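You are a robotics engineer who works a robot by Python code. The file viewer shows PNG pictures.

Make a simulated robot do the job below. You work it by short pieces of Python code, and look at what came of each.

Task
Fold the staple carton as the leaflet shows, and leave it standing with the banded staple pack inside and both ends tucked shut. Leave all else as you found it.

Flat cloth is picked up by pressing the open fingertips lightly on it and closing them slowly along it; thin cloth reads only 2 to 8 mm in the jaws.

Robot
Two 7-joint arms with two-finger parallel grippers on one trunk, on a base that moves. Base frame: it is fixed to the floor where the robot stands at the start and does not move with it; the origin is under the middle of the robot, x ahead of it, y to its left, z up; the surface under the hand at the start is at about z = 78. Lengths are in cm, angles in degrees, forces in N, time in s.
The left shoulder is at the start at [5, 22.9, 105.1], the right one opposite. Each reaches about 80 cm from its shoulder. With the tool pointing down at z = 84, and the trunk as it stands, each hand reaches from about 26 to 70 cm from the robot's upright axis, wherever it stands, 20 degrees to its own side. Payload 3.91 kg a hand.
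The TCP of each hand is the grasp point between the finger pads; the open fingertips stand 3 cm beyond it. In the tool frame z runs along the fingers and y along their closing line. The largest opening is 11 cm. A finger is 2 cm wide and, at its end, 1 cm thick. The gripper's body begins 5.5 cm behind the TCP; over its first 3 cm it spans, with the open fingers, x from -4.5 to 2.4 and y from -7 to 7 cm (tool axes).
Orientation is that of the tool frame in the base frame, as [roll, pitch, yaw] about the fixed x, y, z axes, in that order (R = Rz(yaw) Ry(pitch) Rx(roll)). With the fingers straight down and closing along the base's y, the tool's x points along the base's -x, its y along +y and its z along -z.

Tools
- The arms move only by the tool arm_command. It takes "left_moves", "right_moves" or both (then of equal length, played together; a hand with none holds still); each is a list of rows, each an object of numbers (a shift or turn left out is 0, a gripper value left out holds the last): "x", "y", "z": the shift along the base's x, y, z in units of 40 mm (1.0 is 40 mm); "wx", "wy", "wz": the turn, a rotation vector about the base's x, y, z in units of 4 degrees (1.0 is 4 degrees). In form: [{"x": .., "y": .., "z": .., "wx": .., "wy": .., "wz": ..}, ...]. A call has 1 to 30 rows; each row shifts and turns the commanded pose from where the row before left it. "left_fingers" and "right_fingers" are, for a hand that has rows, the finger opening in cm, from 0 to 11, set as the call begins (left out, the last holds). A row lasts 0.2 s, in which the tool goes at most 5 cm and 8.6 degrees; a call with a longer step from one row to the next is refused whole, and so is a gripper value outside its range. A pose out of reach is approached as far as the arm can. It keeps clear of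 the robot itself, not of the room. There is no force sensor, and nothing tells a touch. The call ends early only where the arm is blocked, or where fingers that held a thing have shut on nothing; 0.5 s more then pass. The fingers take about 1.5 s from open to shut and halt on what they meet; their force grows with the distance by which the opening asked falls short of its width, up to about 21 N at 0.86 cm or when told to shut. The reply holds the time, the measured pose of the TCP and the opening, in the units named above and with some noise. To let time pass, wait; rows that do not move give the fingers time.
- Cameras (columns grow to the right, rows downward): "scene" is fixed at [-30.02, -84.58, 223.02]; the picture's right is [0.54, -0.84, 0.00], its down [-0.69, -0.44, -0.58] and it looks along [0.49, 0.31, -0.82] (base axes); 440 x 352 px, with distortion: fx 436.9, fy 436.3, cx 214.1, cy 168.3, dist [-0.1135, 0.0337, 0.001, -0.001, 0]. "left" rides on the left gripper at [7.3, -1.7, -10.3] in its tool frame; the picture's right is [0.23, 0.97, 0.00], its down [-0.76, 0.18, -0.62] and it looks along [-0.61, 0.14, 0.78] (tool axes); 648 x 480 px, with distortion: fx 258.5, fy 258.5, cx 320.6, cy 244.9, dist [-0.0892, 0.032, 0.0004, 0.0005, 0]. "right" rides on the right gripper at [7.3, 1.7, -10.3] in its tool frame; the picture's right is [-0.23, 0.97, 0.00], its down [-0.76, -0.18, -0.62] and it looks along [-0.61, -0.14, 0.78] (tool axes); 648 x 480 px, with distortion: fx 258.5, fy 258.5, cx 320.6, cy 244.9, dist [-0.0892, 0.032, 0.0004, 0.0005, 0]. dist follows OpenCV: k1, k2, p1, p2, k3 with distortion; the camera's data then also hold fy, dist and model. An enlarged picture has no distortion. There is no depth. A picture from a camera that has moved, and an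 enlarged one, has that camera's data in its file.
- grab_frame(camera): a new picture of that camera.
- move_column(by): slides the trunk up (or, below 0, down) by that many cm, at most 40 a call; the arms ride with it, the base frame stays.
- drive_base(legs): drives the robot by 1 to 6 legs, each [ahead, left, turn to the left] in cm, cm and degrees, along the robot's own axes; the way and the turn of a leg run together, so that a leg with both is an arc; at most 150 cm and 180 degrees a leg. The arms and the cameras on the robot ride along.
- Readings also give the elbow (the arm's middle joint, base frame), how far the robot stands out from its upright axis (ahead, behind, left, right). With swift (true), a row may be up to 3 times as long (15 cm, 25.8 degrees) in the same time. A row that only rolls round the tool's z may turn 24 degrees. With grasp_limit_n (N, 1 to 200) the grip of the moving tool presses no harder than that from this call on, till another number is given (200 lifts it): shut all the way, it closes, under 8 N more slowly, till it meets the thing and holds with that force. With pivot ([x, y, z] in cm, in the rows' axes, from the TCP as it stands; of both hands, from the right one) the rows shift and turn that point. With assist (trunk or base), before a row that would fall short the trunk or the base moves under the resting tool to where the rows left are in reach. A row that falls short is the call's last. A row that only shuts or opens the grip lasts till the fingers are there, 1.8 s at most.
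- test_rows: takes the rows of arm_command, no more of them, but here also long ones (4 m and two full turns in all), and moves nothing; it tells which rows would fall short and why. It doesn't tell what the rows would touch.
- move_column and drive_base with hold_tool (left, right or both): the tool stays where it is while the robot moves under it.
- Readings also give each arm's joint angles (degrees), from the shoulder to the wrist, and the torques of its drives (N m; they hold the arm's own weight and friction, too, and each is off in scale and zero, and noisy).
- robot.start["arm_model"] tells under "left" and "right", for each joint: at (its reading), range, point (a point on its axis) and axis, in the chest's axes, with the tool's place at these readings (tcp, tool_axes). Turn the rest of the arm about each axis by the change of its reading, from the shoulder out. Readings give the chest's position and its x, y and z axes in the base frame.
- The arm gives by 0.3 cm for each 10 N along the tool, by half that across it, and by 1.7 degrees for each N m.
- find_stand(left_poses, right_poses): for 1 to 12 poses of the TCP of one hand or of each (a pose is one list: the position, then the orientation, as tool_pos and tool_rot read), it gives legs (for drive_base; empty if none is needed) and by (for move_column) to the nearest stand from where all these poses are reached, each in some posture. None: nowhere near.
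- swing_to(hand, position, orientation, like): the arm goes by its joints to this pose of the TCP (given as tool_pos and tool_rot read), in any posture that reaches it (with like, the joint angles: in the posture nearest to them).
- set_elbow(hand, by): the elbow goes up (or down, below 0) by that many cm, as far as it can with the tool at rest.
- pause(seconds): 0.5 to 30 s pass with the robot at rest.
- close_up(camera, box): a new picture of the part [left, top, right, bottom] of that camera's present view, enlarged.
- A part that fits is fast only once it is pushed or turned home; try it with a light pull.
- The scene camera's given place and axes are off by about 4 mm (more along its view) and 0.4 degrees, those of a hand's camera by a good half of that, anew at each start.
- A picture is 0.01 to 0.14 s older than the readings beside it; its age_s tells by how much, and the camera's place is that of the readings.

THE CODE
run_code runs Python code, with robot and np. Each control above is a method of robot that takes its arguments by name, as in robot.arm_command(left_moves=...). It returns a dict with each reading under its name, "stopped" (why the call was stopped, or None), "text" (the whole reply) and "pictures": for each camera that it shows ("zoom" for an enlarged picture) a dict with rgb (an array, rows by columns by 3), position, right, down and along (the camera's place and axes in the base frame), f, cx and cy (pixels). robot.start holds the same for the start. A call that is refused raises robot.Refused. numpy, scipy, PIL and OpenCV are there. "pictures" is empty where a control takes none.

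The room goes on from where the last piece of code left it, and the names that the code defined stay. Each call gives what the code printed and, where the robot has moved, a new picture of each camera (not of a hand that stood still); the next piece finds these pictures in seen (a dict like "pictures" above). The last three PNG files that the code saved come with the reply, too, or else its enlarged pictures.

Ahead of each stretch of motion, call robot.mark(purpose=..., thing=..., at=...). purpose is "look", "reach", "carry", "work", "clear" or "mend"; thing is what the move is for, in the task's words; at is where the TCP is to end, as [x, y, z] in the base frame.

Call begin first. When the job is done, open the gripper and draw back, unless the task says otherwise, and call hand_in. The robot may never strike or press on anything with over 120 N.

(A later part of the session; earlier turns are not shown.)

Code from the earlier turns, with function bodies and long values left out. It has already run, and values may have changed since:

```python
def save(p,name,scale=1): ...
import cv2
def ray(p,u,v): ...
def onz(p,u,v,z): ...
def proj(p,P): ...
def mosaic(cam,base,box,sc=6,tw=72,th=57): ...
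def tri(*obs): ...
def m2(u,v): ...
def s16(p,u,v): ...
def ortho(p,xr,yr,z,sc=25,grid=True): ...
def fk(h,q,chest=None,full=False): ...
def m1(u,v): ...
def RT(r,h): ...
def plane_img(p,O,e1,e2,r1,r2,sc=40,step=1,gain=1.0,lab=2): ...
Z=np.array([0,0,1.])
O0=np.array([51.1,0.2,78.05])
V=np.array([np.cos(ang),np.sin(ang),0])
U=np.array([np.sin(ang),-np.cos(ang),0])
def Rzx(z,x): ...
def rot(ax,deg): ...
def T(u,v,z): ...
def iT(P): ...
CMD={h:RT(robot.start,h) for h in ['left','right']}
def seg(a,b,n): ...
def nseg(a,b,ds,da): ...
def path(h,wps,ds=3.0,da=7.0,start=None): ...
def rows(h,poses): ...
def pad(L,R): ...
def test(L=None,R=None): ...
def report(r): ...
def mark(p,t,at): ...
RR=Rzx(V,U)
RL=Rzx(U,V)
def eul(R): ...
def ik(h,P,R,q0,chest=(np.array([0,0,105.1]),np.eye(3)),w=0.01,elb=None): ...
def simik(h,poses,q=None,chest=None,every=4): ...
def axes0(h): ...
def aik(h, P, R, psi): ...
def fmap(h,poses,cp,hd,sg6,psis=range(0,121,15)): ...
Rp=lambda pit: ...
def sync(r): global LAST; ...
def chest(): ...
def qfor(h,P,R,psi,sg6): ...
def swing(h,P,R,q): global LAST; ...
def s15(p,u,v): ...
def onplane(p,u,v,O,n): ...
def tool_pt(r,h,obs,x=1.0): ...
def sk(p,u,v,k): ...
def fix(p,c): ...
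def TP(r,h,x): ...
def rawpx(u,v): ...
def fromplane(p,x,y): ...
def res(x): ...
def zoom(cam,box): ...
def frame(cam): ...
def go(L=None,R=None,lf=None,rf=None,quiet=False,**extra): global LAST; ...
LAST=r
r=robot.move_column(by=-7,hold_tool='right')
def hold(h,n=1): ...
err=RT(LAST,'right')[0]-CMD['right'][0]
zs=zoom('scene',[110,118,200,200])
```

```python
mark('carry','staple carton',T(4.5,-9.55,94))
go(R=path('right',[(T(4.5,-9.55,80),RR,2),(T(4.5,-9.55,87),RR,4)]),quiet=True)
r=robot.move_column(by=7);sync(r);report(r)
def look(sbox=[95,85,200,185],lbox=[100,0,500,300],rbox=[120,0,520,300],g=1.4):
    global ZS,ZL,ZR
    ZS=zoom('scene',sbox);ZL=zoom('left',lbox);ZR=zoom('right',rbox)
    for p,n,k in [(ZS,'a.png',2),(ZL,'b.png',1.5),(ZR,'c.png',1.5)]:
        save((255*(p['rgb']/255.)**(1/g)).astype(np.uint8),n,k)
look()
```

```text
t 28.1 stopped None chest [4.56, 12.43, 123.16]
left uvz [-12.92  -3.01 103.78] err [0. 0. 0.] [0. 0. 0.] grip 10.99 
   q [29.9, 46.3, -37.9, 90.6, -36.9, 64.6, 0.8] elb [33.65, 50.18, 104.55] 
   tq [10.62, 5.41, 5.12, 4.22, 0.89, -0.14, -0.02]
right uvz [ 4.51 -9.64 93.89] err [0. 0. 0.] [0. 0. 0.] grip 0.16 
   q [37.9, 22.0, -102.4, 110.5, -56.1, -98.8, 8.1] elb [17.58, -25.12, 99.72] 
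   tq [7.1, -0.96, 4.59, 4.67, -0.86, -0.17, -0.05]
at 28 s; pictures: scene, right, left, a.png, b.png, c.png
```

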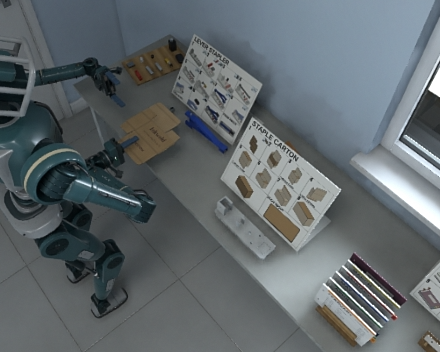

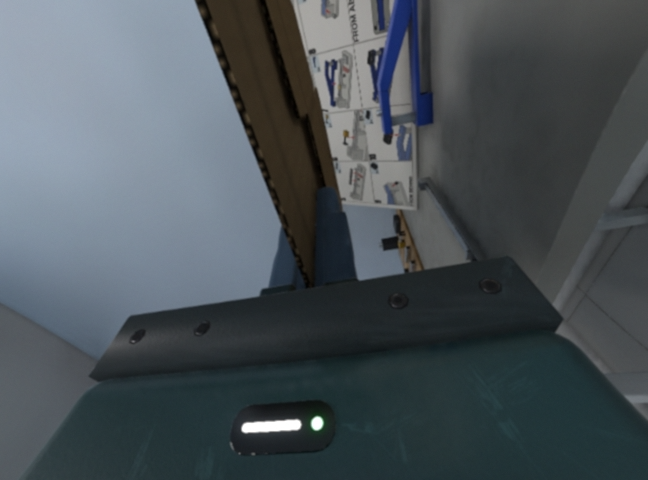

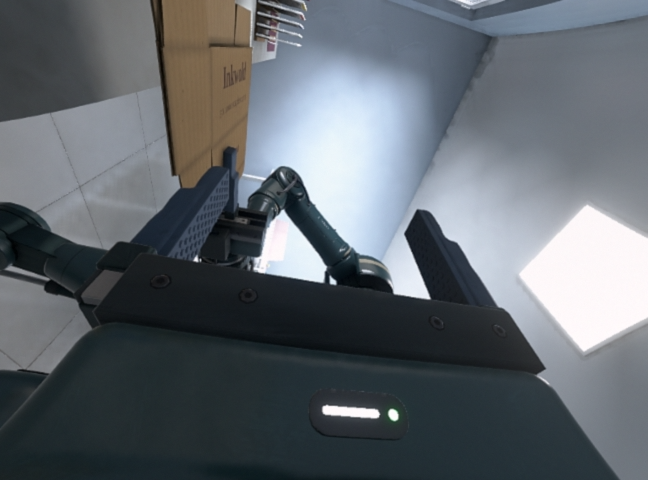

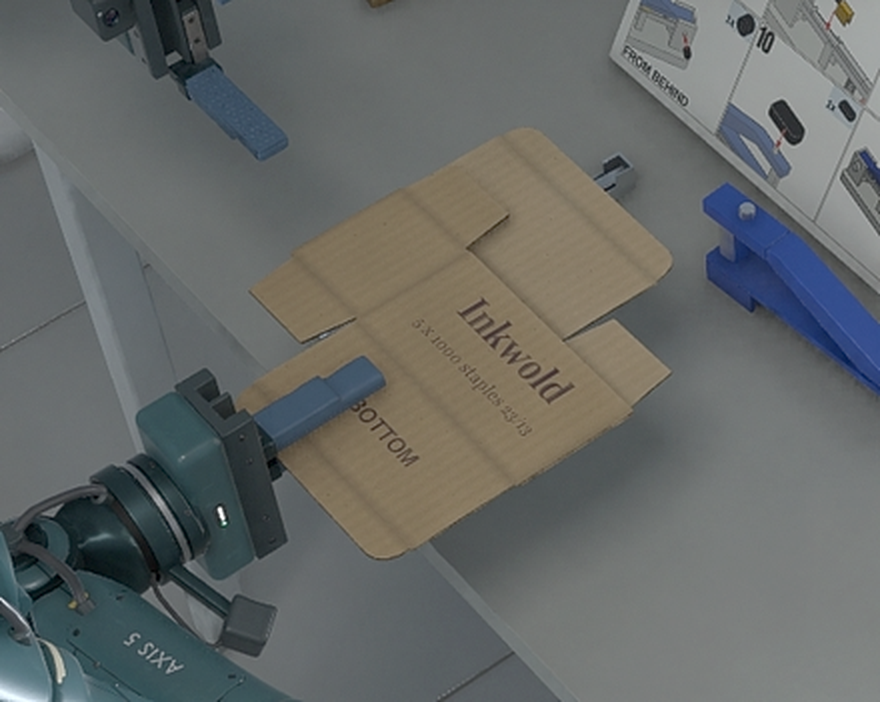

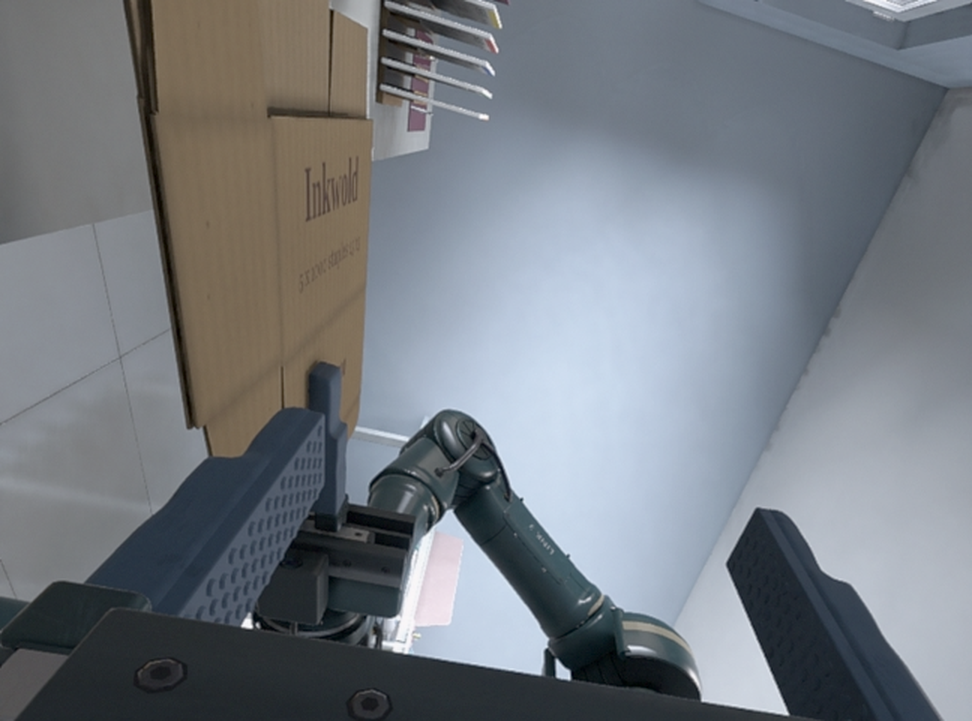

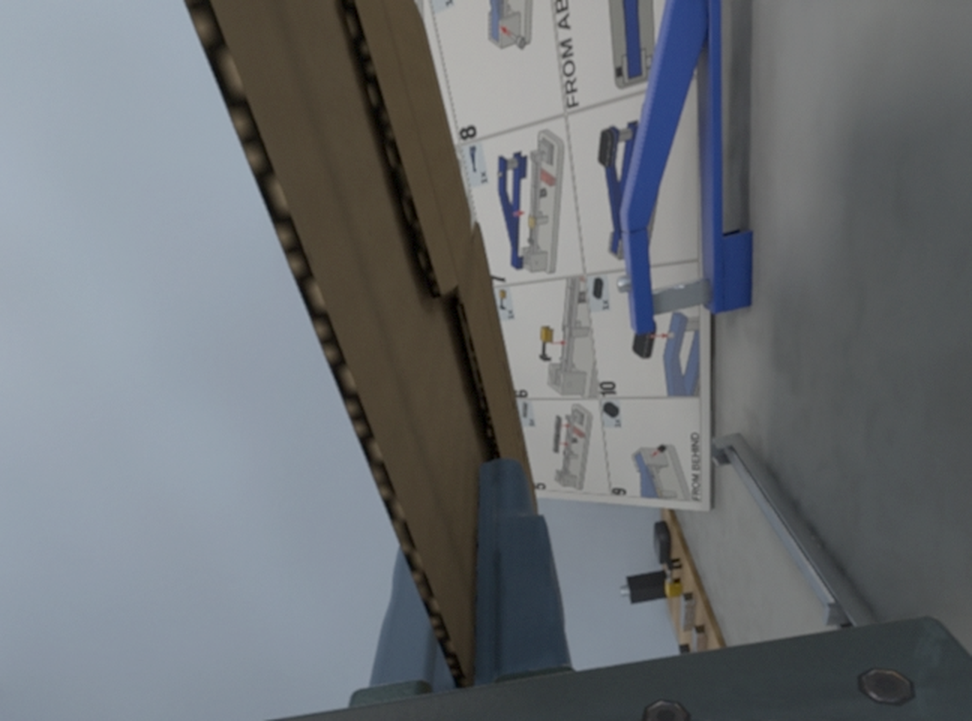

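```python
CMD['right']=(CMD['right'][0],CMD['right'][1])
hu,hz=0.4,93.72
def erect_pose(a,r=5.4,v=-3.9):
    s,c=np.sin(np.radians(a)),np.cos(np.radians(a))
    cu=hu-r*c-0.25*s;cz=hz-r*s+0.25*c
    if a>90: cu-=0.95*np.tan(np.radians(a-90))
    return (T(cu-3,v,cz+6.45),RL)
mark('reach','side wall of the staple carton',erect_pose(-10)[0])
go(L=path('left',[erect_pose(-12)],ds=2),quiet=True)
mark('work','side wall of the staple carton',erect_pose(110)[0])
go(L=[erect_pose(a) for a in [0,10,20,30,40,50]])
look()
```

```text
t 30.8 stopped None chest [4.54, 12.43, 123.16]
left uvz [-6.37 -3.97 96.39] err [-0.04  0.12  0.2 ] [ 0.45 -0.23  0.1 ] grip 10.98 
   q [27.1, 36.5, -43.8, 85.5, -43.0, 59.6, -5.9] elb [32.99, 46.31, 100.61] 
   tq [10.14, 2.88, 3.77, 5.13, 0.71, -0.02, -0.01]
right uvz [ 4.52 -9.69 93.82] err [-0.05  0.   -0.07] [-0.  -0.  -0.1] grip 0.16 
   q [37.9, 22.0, -102.3, 110.6, -56.0, -98.9, 7.8] elb [17.58, -25.12, 99.72] 
   tq [6.82, -1.54, 4.21, 5.02, -1.12, 0.21, 0.13]
at 31 s; pictures: scene, left, a.png, b.png, c.png
```

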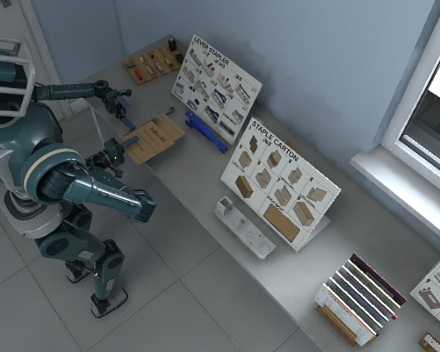

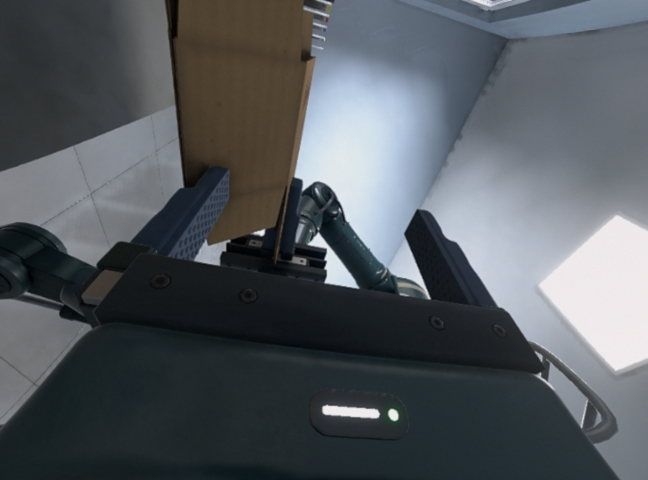

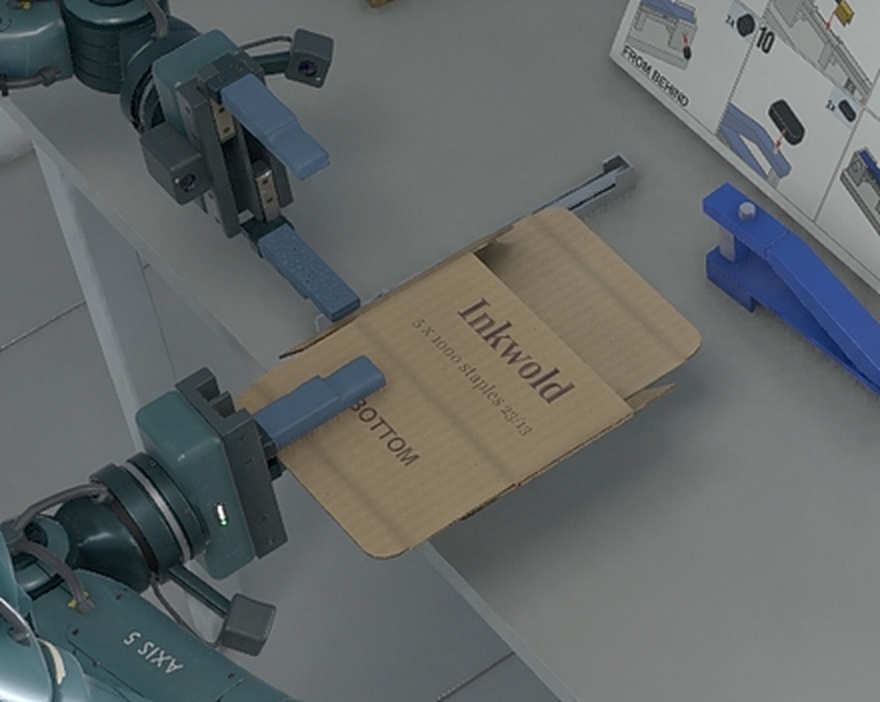

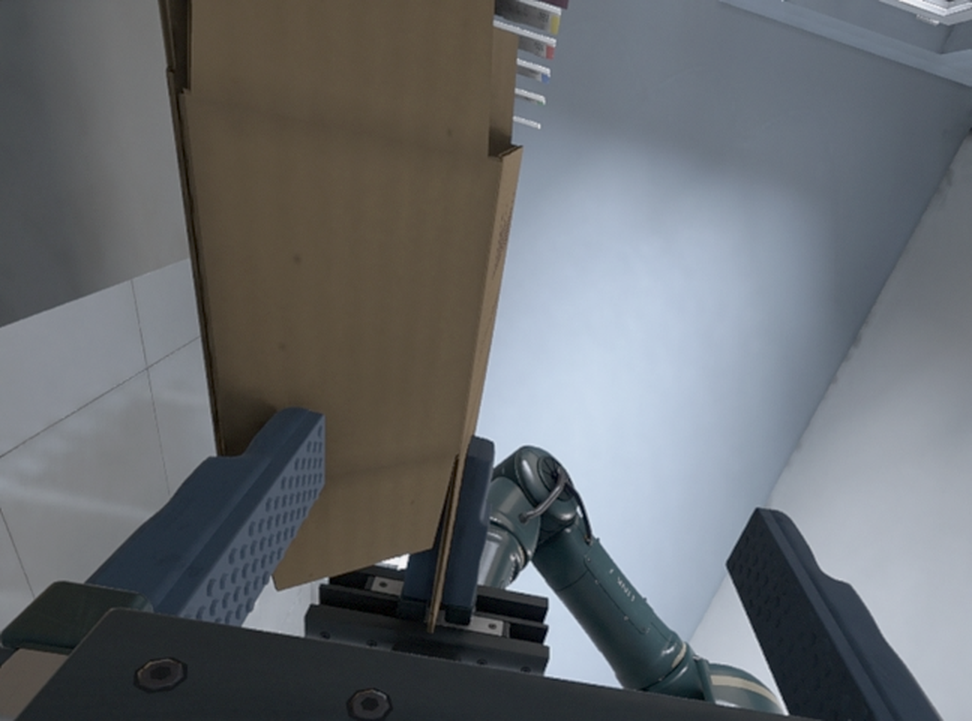

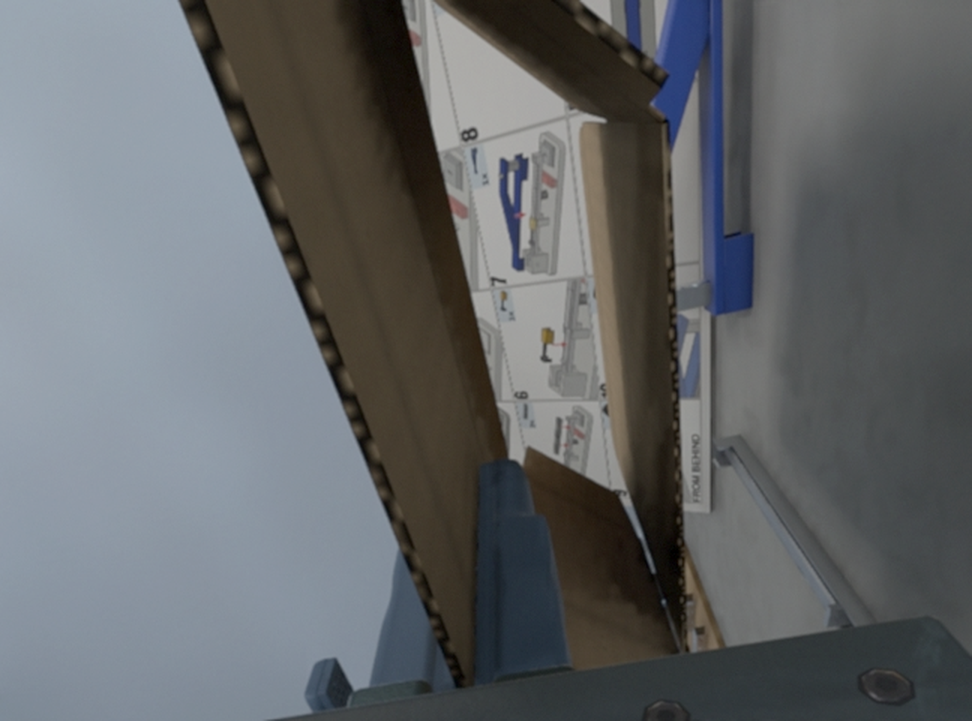

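```python
DIM=dict(L=15.25,W=6.65,H=7.75,t=0.25,lid=6.7,tk=2.0,df=3.35,off=0.25)
def carton(a=90,bA=0,bB=0,bl=0,bt=0,tA=0,tB=0,tl=0,tt=0,D=None):
    # inner-surface outline; frame: e1 along front (A->B), e2 bottom->top, e3 front's outward normal
    D=D or DIM;L,W,H=D['L'],D['W'],D['H'];rad=np.radians
    e1,e2,e3=np.eye(3);dA=np.array([-np.cos(rad(a)),0,-np.sin(rad(a))]);inA=np.array([np.sin(rad(a)),0,-np.cos(rad(a))])
    c=[0*e1,L*e1,L*e1+W*dA,W*dA];out={}
    out['rimb']=np.array(c);out['rimt']=np.array(c)+H*e2
    for i in range(4): out['e%d'%i]=np.array([c[i],c[i]+H*e2])
    for n,o,ax,inn,an,top in [('bA',c[0],-e2,inA,bA,0),('bB',c[1],-e2,-inA,bB,0),('tA',c[0]+H*e2,e2,inA,tA,1),('tB',c[1]+H*e2,e2,-inA,tB,1)]:
        d=(ax*np.cos(rad(an))+inn*np.sin(rad(an)))*D['df'];w=np.array([0.12,0.55,W-0.8,W-0.4])
        if top: w=W-w[::-1]
        out[n]=np.array([o+w[0]*dA,o+w[1]*dA+d,o+w[2]*dA+d,o+w[3]*dA])
    for n,o,ax,inn,l,k in [('b',c[0],-e2,-e3,bl,bt),('t',c[3]+H*e2,e2,e3,tl,tt)]:
        o=o+ax*D['off'];d=ax*np.cos(rad(l))+inn*np.sin(rad(l));d2=ax*np.cos(rad(l+k))+inn*np.sin(rad(l+k));p=o+d*D['lid']
        out[n+'l']=np.array([o,p,p+L*e1,o+L*e1]);tk=D['tk']
        out[n+'t']=np.array([p+x*e1+y*d2 for x,y in [(.1,0),(.3,tk-.8),(.7,tk-.3),(1.4,tk),(L-1.4,tk),(L-.7,tk-.3),(L-.3,tk-.8),(L-.1,0)]])
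    return out
def place(m,O,R): return {k:v@R.T+O for k,v in m.items()}
def draw(p,m,name,k,g=1.4,col=(0,255,0)):
    im=cv2.resize((255*(p['rgb']/255.)**(1/g)).astype(np.uint8),None,fx=k,fy=k,interpolation=cv2.INTER_CUBIC)
    for v in m.values():
        if ((v-p['position'])@p['along']).min()<0.5: continue
        q=(proj(p,v)+.5)*k-.5
        cv2.polylines(im,[np.round(q*16).clip(-1e6,1e6).astype(np.int32)],True,col,1,cv2.LINE_AA,4)
    save(im,name)
def over(m):
    draw(ZS,m,'a.png',2);draw(ZL,m,'b.png',1.5);draw(ZR,m,'c.png',1.5)
B0=np.stack([U,V,Z],1)
go(L=[erect_pose(a,r=5.2) for a in [60,70,80,90,100,108,114]],quiet=True)
look();Zov=(ZS,ZL,ZR)
mark('clear','side wall of the staple carton',T(-6.5,-2.5,94.7))
go(L=path('left',[(T(-6.5,-3,94.7),RL,3)]))
look(lbox=[40,0,440,300],rbox=[150,0,550,300])
over(place(carton(a=90),T(0.4,-5.1,93.72),B0))
```

```text
t 33.8 stopped None chest [4.54, 12.42, 123.16]
left uvz [-6.67 -3.03 94.85] err [0.02 0.17 0.15] [ 0.48 -0.14  0.  ] grip 10.99 
   q [27.9, 34.5, -44.0, 80.3, -42.7, 62.2, -8.4] elb [33.16, 45.03, 100.34] 
   tq [10.94, 2.61, 4.38, 4.54, 0.77, 0.03, -0.05]
right uvz [ 4.51 -9.68 93.82] err [-0.04  0.01 -0.07] [0. 0. 0.] grip 0.16 
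   q [37.9, 22.0, -102.4, 110.6, -56.1, -98.8, 8.0] elb [17.58, -25.12, 99.72] 
   tq [6.88, -1.02, 4.3, 4.35, -0.95, -0.1, 0.0]
at 34 s; pictures: scene, left, a.png, b.png, c.png
```

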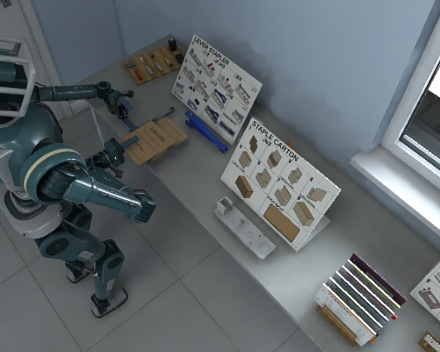

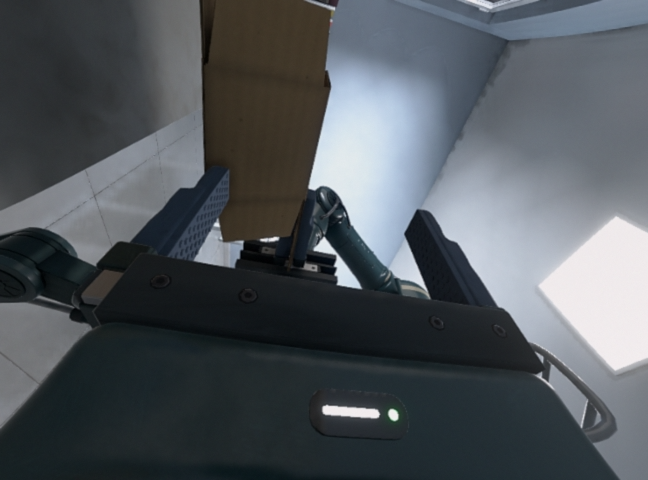

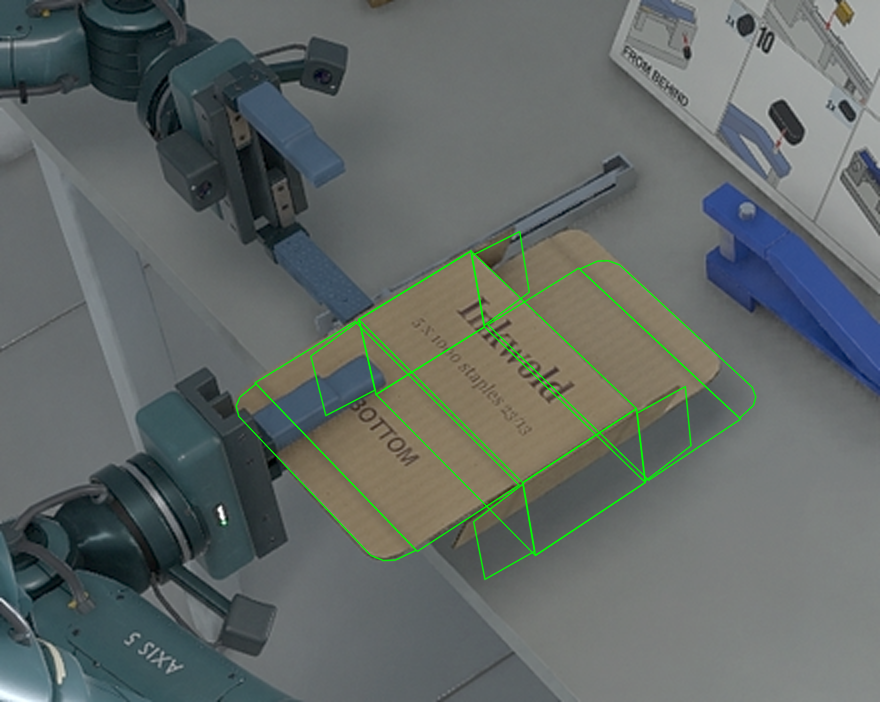

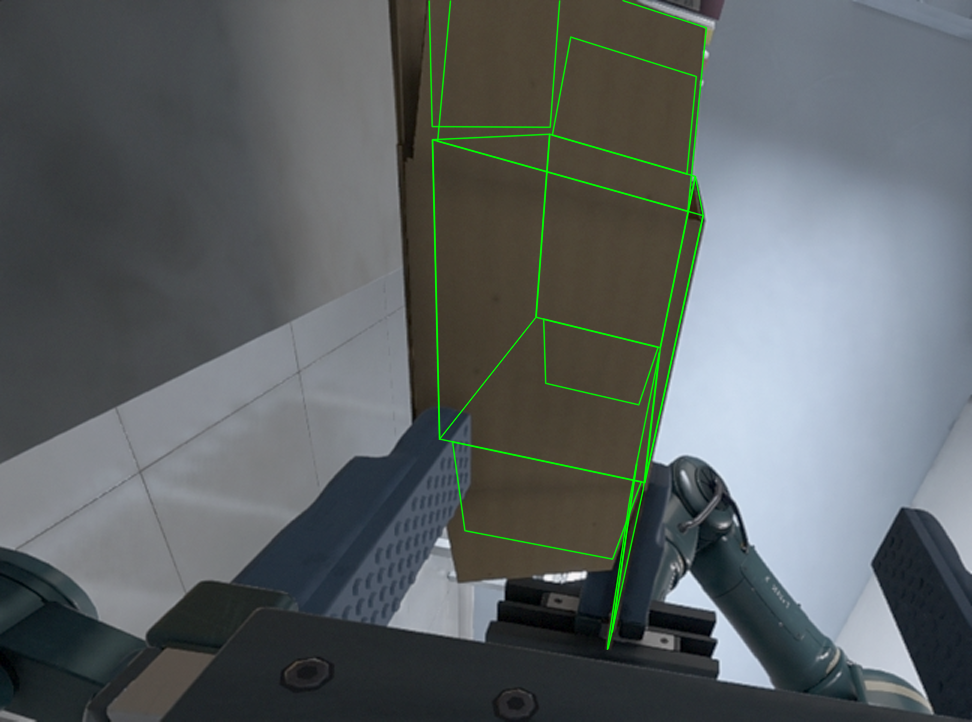

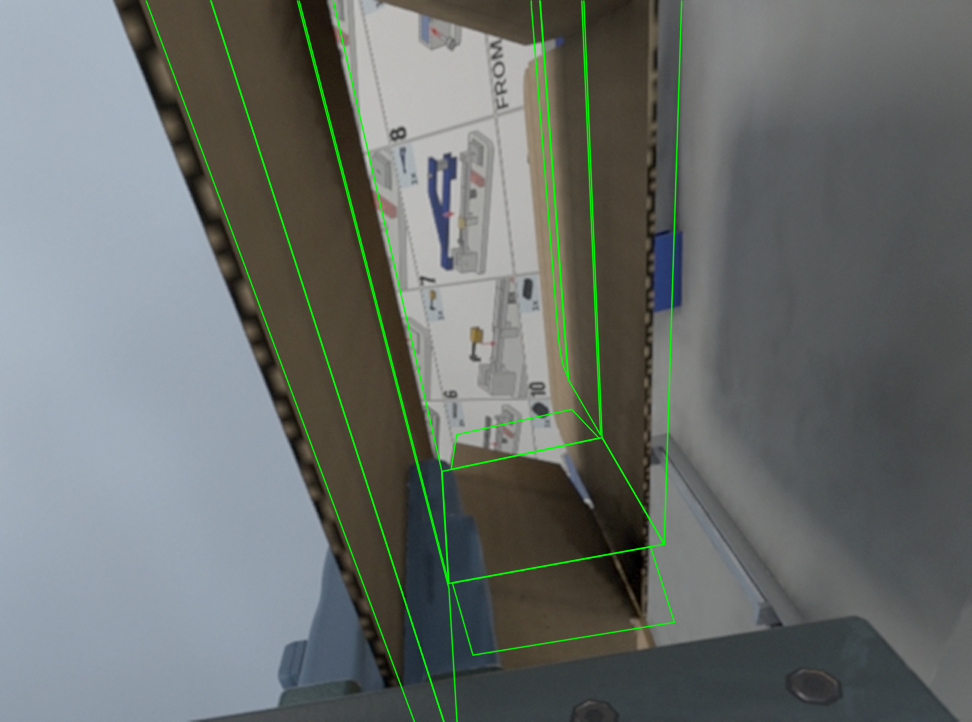

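```python
Oc=T(0.4,-5.1,93.72)
for a in [60,64,68,72]:
    m=place(carton(a=a),Oc,B0);print(a,(proj(ZS,m['bB'][2])+.5)*2-.5,(proj(ZR,m['rimb'][3])+.5)*1.5-.5,(proj(ZL,m['bA'][2])+.5)*1.5-.5)
draw(ZR,place(carton(a=67),Oc,B0),'a.png',1.5)
draw(Zov[0],place(carton(a=114),Oc,B0),'b.png',2)
draw(Zov[2],place(carton(a=114),Oc,B0),'c.png',1.5)
```

```text
60 [[451.25 538.06]] [[633.96 628.16]] [[462.38 584.93]]
64 [[455.55 544.09]] [[640.59 618.21]] [[459.63 576.94]]
68 [[459.92 549.99]] [[646.51 607.8 ]] [[457.88 569.1 ]]
72 [[464.36 555.72]] [[651.66 596.96]] [[457.09 561.44]]
at 34 s; pictures: a.png, b.png, c.png
```

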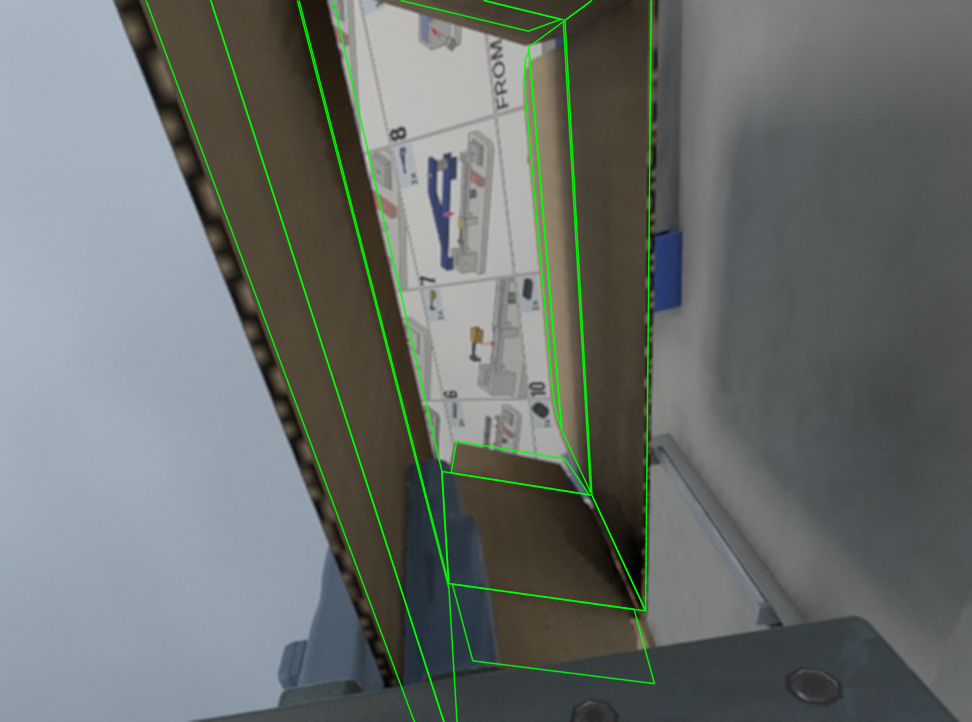

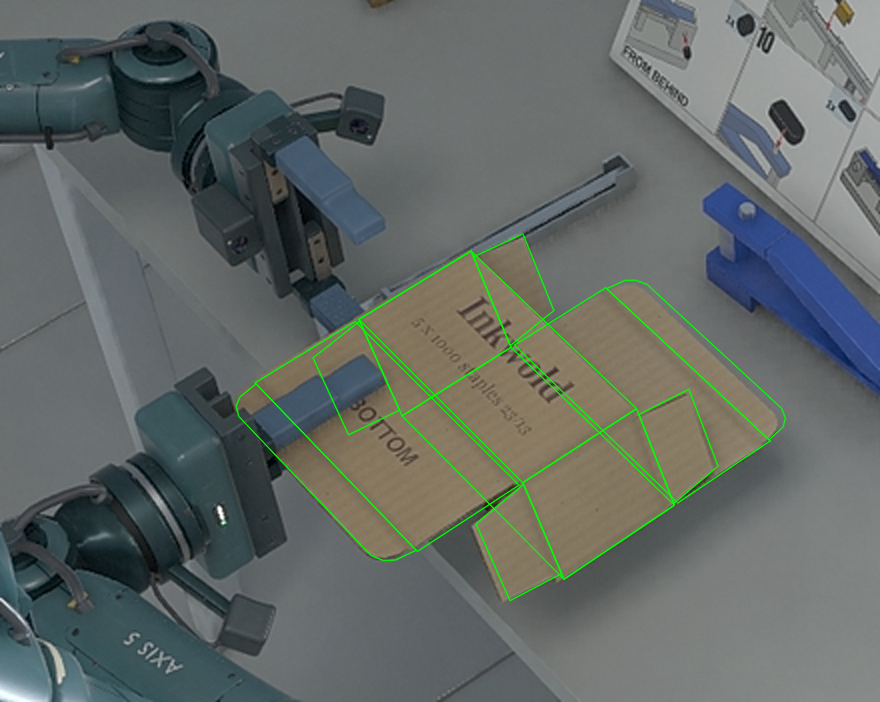

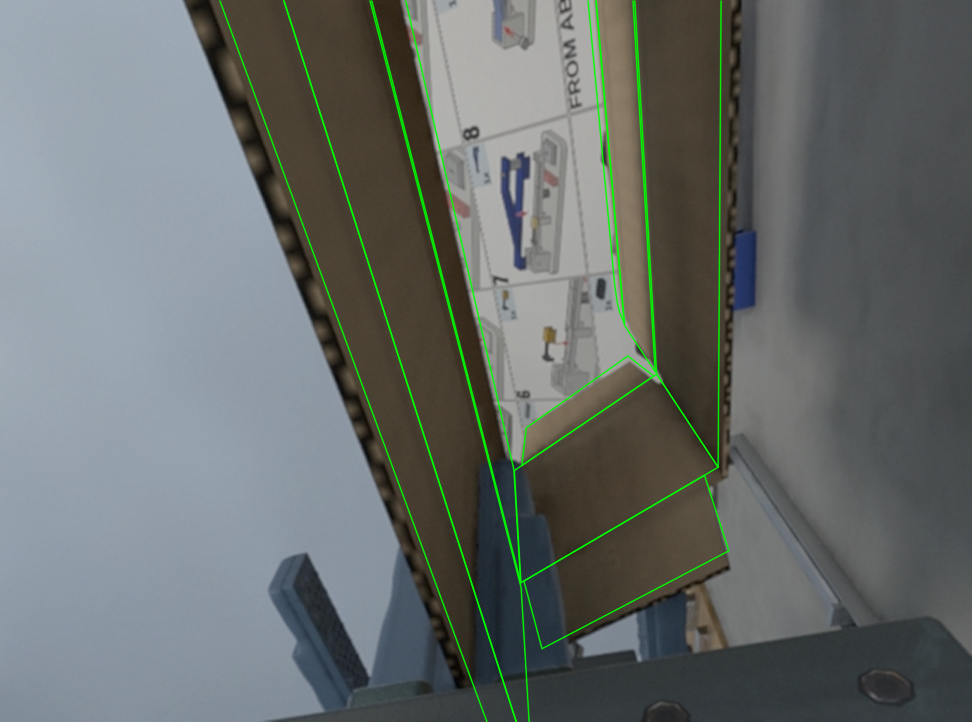

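```python
def erect2(a,r=5.3,v=-3.7):
    s,c=np.sin(np.radians(a)),np.cos(np.radians(a))
    cu=hu-r*c-0.25*s;cz=hz-r*s+0.25*c
    return (T(cu-3,v,cz+5.5),RL)
mark('work','side wall of the staple carton',erect2(141)[0])
go(L=[erect_pose(70,5.5)]+[erect2(a,r) for a,r in [(90,4.8),(108,5.1),(122,5.3),(133,5.3),(141,5.3)]])
look();Zov=(ZS,ZL,ZR)
mark('clear','side wall of the staple carton',T(-5.3,-2,93.5))
go(L=[erect2(125),erect2(105),erect2(85,5.2,-3),(T(-5.5,-2,93.5),RL)])
look(lbox=[40,0,440,300],rbox=[150,0,550,300])
over(place(carton(a=90),Oc,B0))
draw(Zov[2],place(carton(a=140),Oc,B0),'b.png',1.5)
```

```text
t 35.4 stopped None chest [4.55, 12.43, 123.16]
left uvz [ 1.15 -3.66 95.75] err [0.09 0.19 0.06] [ 0.93 -0.37  0.3 ] grip 10.99 
   q [30.1, 28.1, -49.2, 84.0, -48.3, 52.1, -3.7] elb [34.12, 41.73, 99.71] 
   tq [11.87, -0.96, 4.15, 7.7, 1.36, 0.22, 0.06]
right uvz [ 4.56 -9.76 93.99] err [-0.13 -0.01  0.1 ] [-0.21 -0.36 -0.5 ] grip 0.16 
   q [37.9, 21.9, -102.3, 110.5, -56.4, -99.3, 7.8] elb [17.58, -25.12, 99.72] 
   tq [5.88, -2.52, 3.13, 4.28, -0.38, 0.8, 0.12]
t 37.2 stopped None chest [4.54, 12.43, 123.16]
left uvz [-5.76 -1.92 93.67] err [0.15 0.23 0.17] [ 0.51 -0.04 -0.  ] grip 10.99 
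   q [29.3, 31.5, -44.9, 75.7, -43.3, 63.1, -10.0] elb [33.48, 43.91, 100.06] 
   tq [10.74, 2.2, 4.13, 4.64, 0.86, 0.17, -0.1]
right uvz [ 4.34 -9.63 93.9 ] err [0.05 0.16 0.01] [-0.  -0.  -0.1] grip 0.16 
   q [37.9, 22.0, -102.4, 110.6, -56.1, -98.8, 8.0] elb [17.58, -25.12, 99.72] 
   tq [6.67, -1.21, 4.22, 4.43, -0.96, -0.13, -0.02]
at 37 s; pictures: scene, left, a.png, c.png, b.png
```

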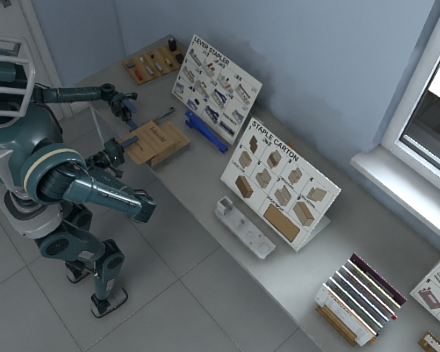

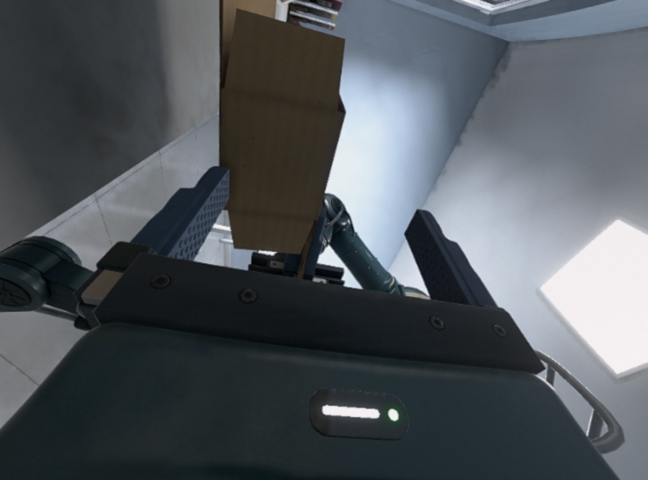

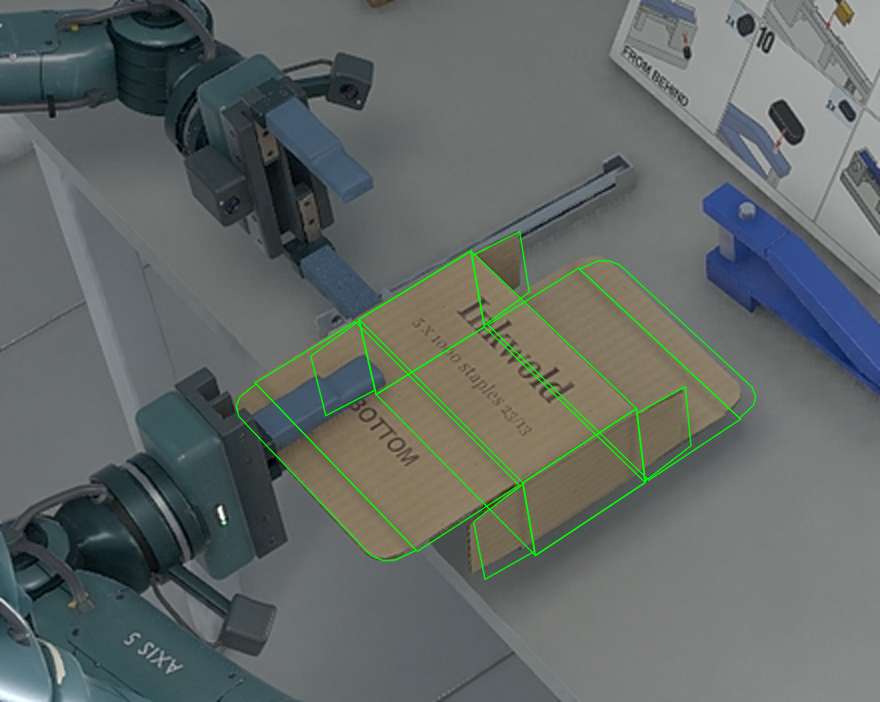

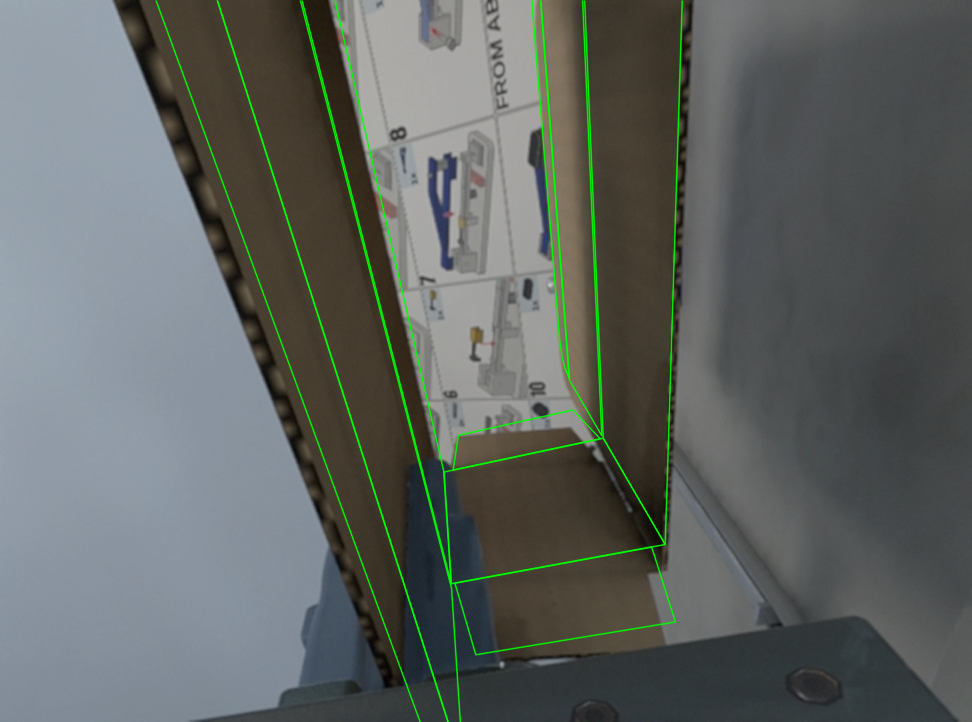

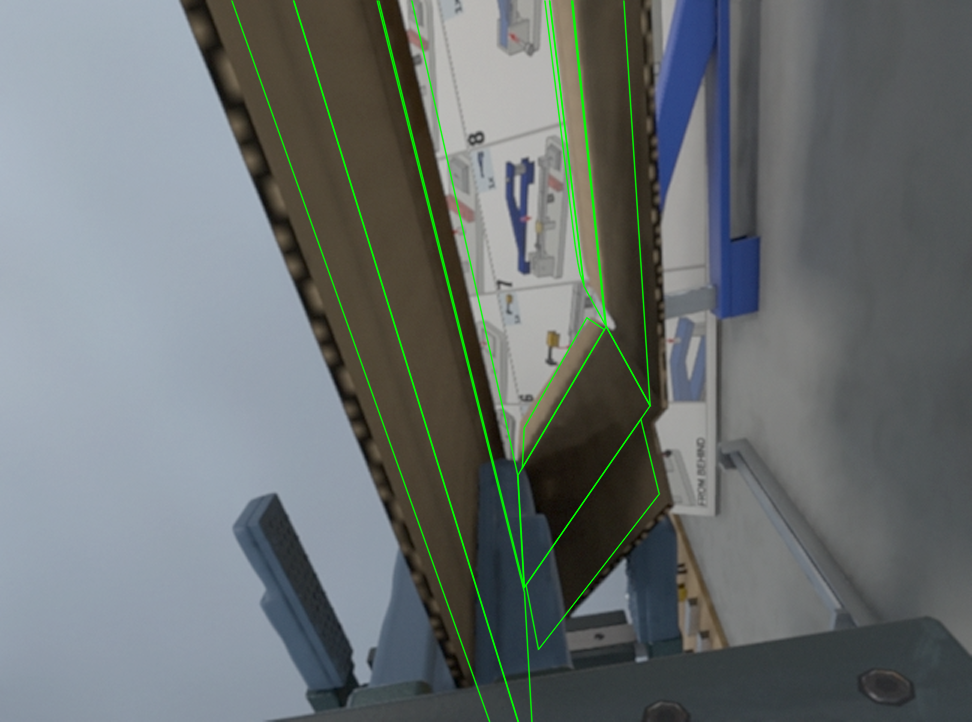

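```python
mark('work','side wall of the staple carton',erect2(154)[0])
go(L=[erect2(a,r) for a,r in [(88,5.0),(110,5.2),(128,5.4),(140,5.4),(148,5.4),(154,5.4)]])
look();Zov=(ZS,ZL,ZR)
mark('reach','staple carton',T(-4.2,-1,90.4))
go(L=[erect2(140),erect2(122),erect2(102,5.3,-3.4),(T(-4.2,-2.5,93.3),RL),(T(-4.4,-1,90.4),RL)])
look(lbox=[100,0,500,300],rbox=[150,0,550,300])
over(place(carton(a=90),Oc,B0))
```

```text
t 38.7 stopped None chest [4.55, 12.43, 123.16]
left uvz [ 1.68 -3.65 96.27] err [ 0.18  0.43 -0.36] [ 2.19 -0.72  0.5 ] grip 10.99 
   q [31.1, 28.4, -50.3, 85.3, -49.6, 50.3, -1.7] elb [34.07, 41.84, 99.66] 
   tq [14.93, -4.96, 5.55, 11.26, 2.78, 0.28, 0.18]
right uvz [ 4.65 -9.62 94.35] err [-0.02 -0.14  0.46] [-0.79 -1.23 -1.3 ] grip 0.17 
   q [38.0, 21.8, -102.3, 110.4, -57.1, -100.0, 7.5] elb [17.61, -25.04, 99.66] 
   tq [3.38, -4.0, 0.91, 3.39, 1.16, 2.26, 0.28]
t 40.9 stopped None chest [4.54, 12.43, 123.16]
left uvz [-4.53 -0.94 90.61] err [0.09 0.11 0.21] [ 0.29 -0.08 -0.1 ] grip 10.99 
   q [30.5, 26.3, -45.9, 66.2, -43.6, 66.0, -14.9] elb [33.93, 40.69, 99.3] 
   tq [11.81, 2.51, 4.08, 4.8, 0.85, 0.26, -0.04]
right uvz [ 4.39 -9.66 93.86] err [ 0.01  0.12 -0.03] [-0.  -0.  -0.1] grip 0.16 
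   q [37.9, 22.0, -102.4, 110.6, -56.1, -98.8, 8.0] elb [17.21, -25.15, 99.74] 
   tq [6.58, -1.4, 4.18, 4.5, -0.95, -0.1, 0.02]
at 41 s; pictures: scene, left, a.png, b.png, c.png
```

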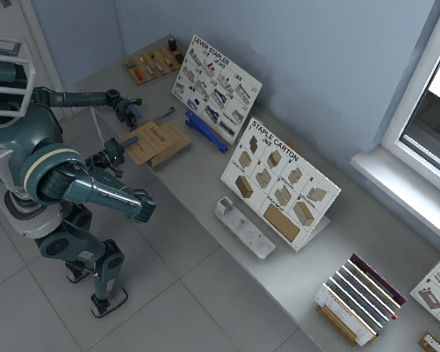

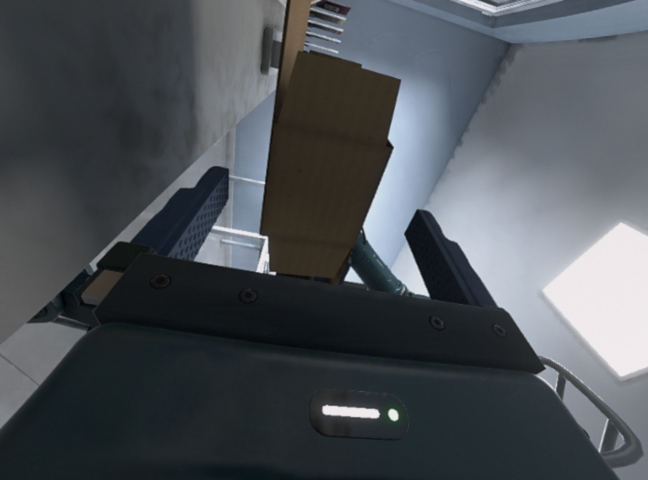

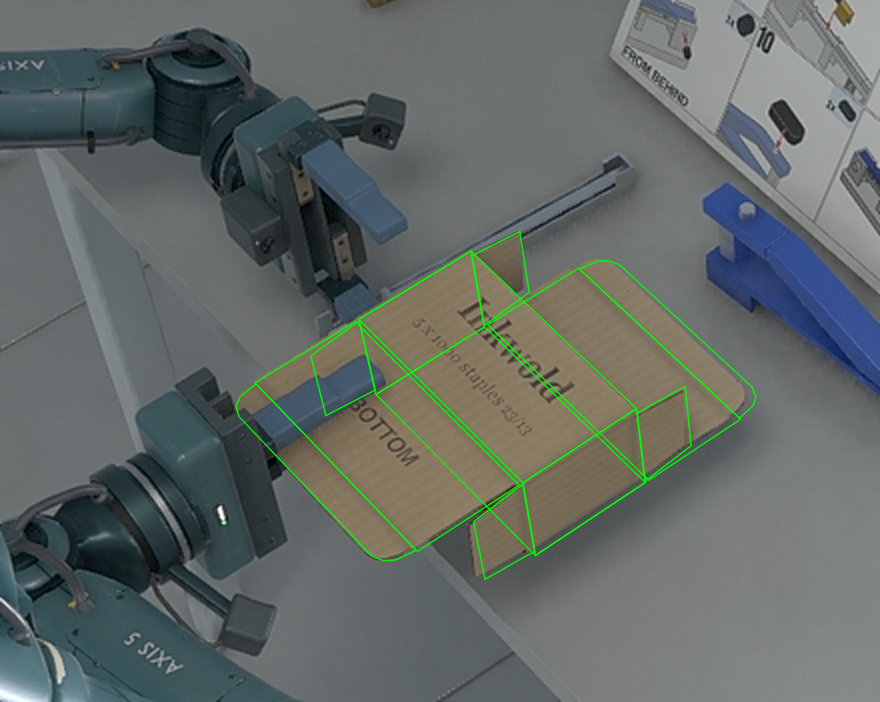

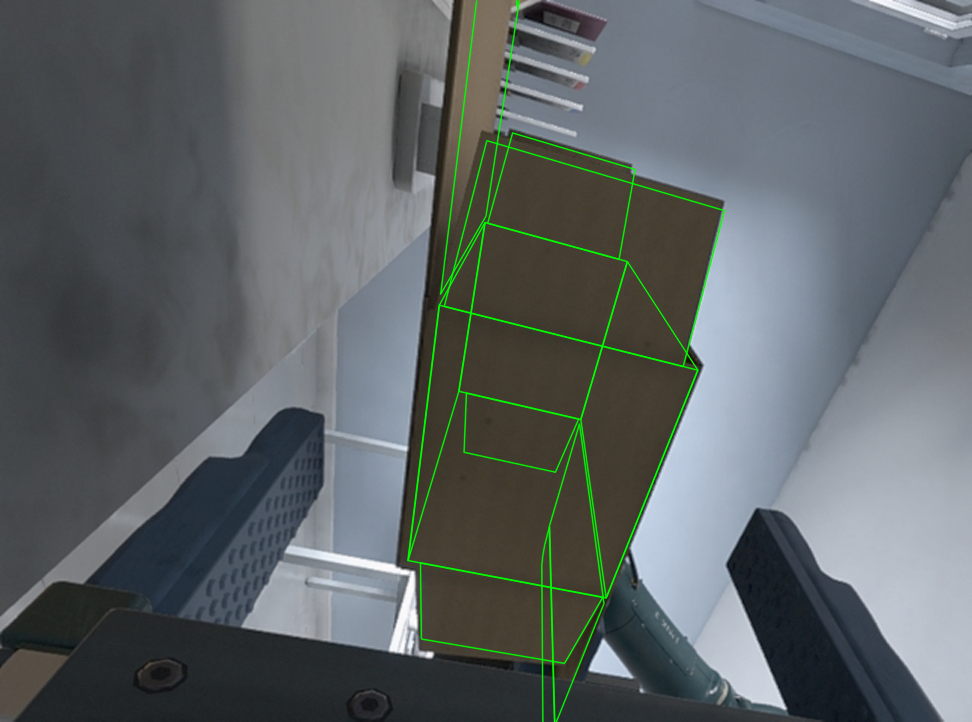

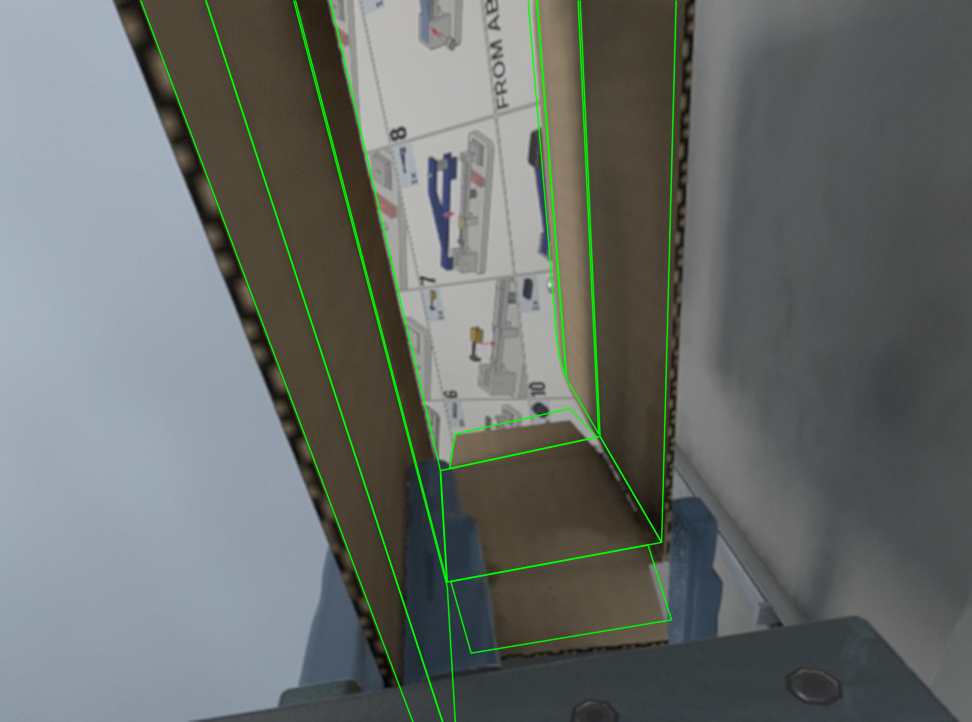

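```python
RLg=rot(Z,-12)@RL
print(iT(O0+RLg[:,2]))
Pg=T(2.2,-1.2,90.2)
mark('reach','staple carton',Pg)
go(L=path('left',[(Pg,RLg,4)]),lf=8.6)
look(lbox=[100,0,500,300],rbox=[310,140,470,290])
ZS=zoom('scene',[125,110,198,170]);draw(ZS,{},'a.png',2.5)
```

```text
[ 0.98 -0.21 78.05]
t 42.2 stopped None chest [4.54, 12.44, 123.16]
left uvz [ 2.17 -1.2  90.4 ] err [0.01 0.03 0.2 ] [ 0.26 -0.36  0.1 ] grip 8.6 
   q [39.0, 14.9, -51.7, 52.3, -46.3, 75.1, -16.4] elb [36.57, 33.71, 100.37] 
   tq [12.15, 0.02, 3.49, 5.3, 0.82, 0.09, 0.05]
right uvz [ 4.38 -9.67 93.86] err [ 0.    0.13 -0.03] [-0.  -0.  -0.1] grip 0.16 
   q [37.9, 22.0, -102.4, 110.6, -56.1, -98.8, 8.0] elb [17.21, -25.15, 99.74] 
   tq [6.78, -0.9, 4.12, 4.45, -0.94, -0.06, 0.01]
at 42 s; pictures: scene, left, b.png, c.png, a.png
```

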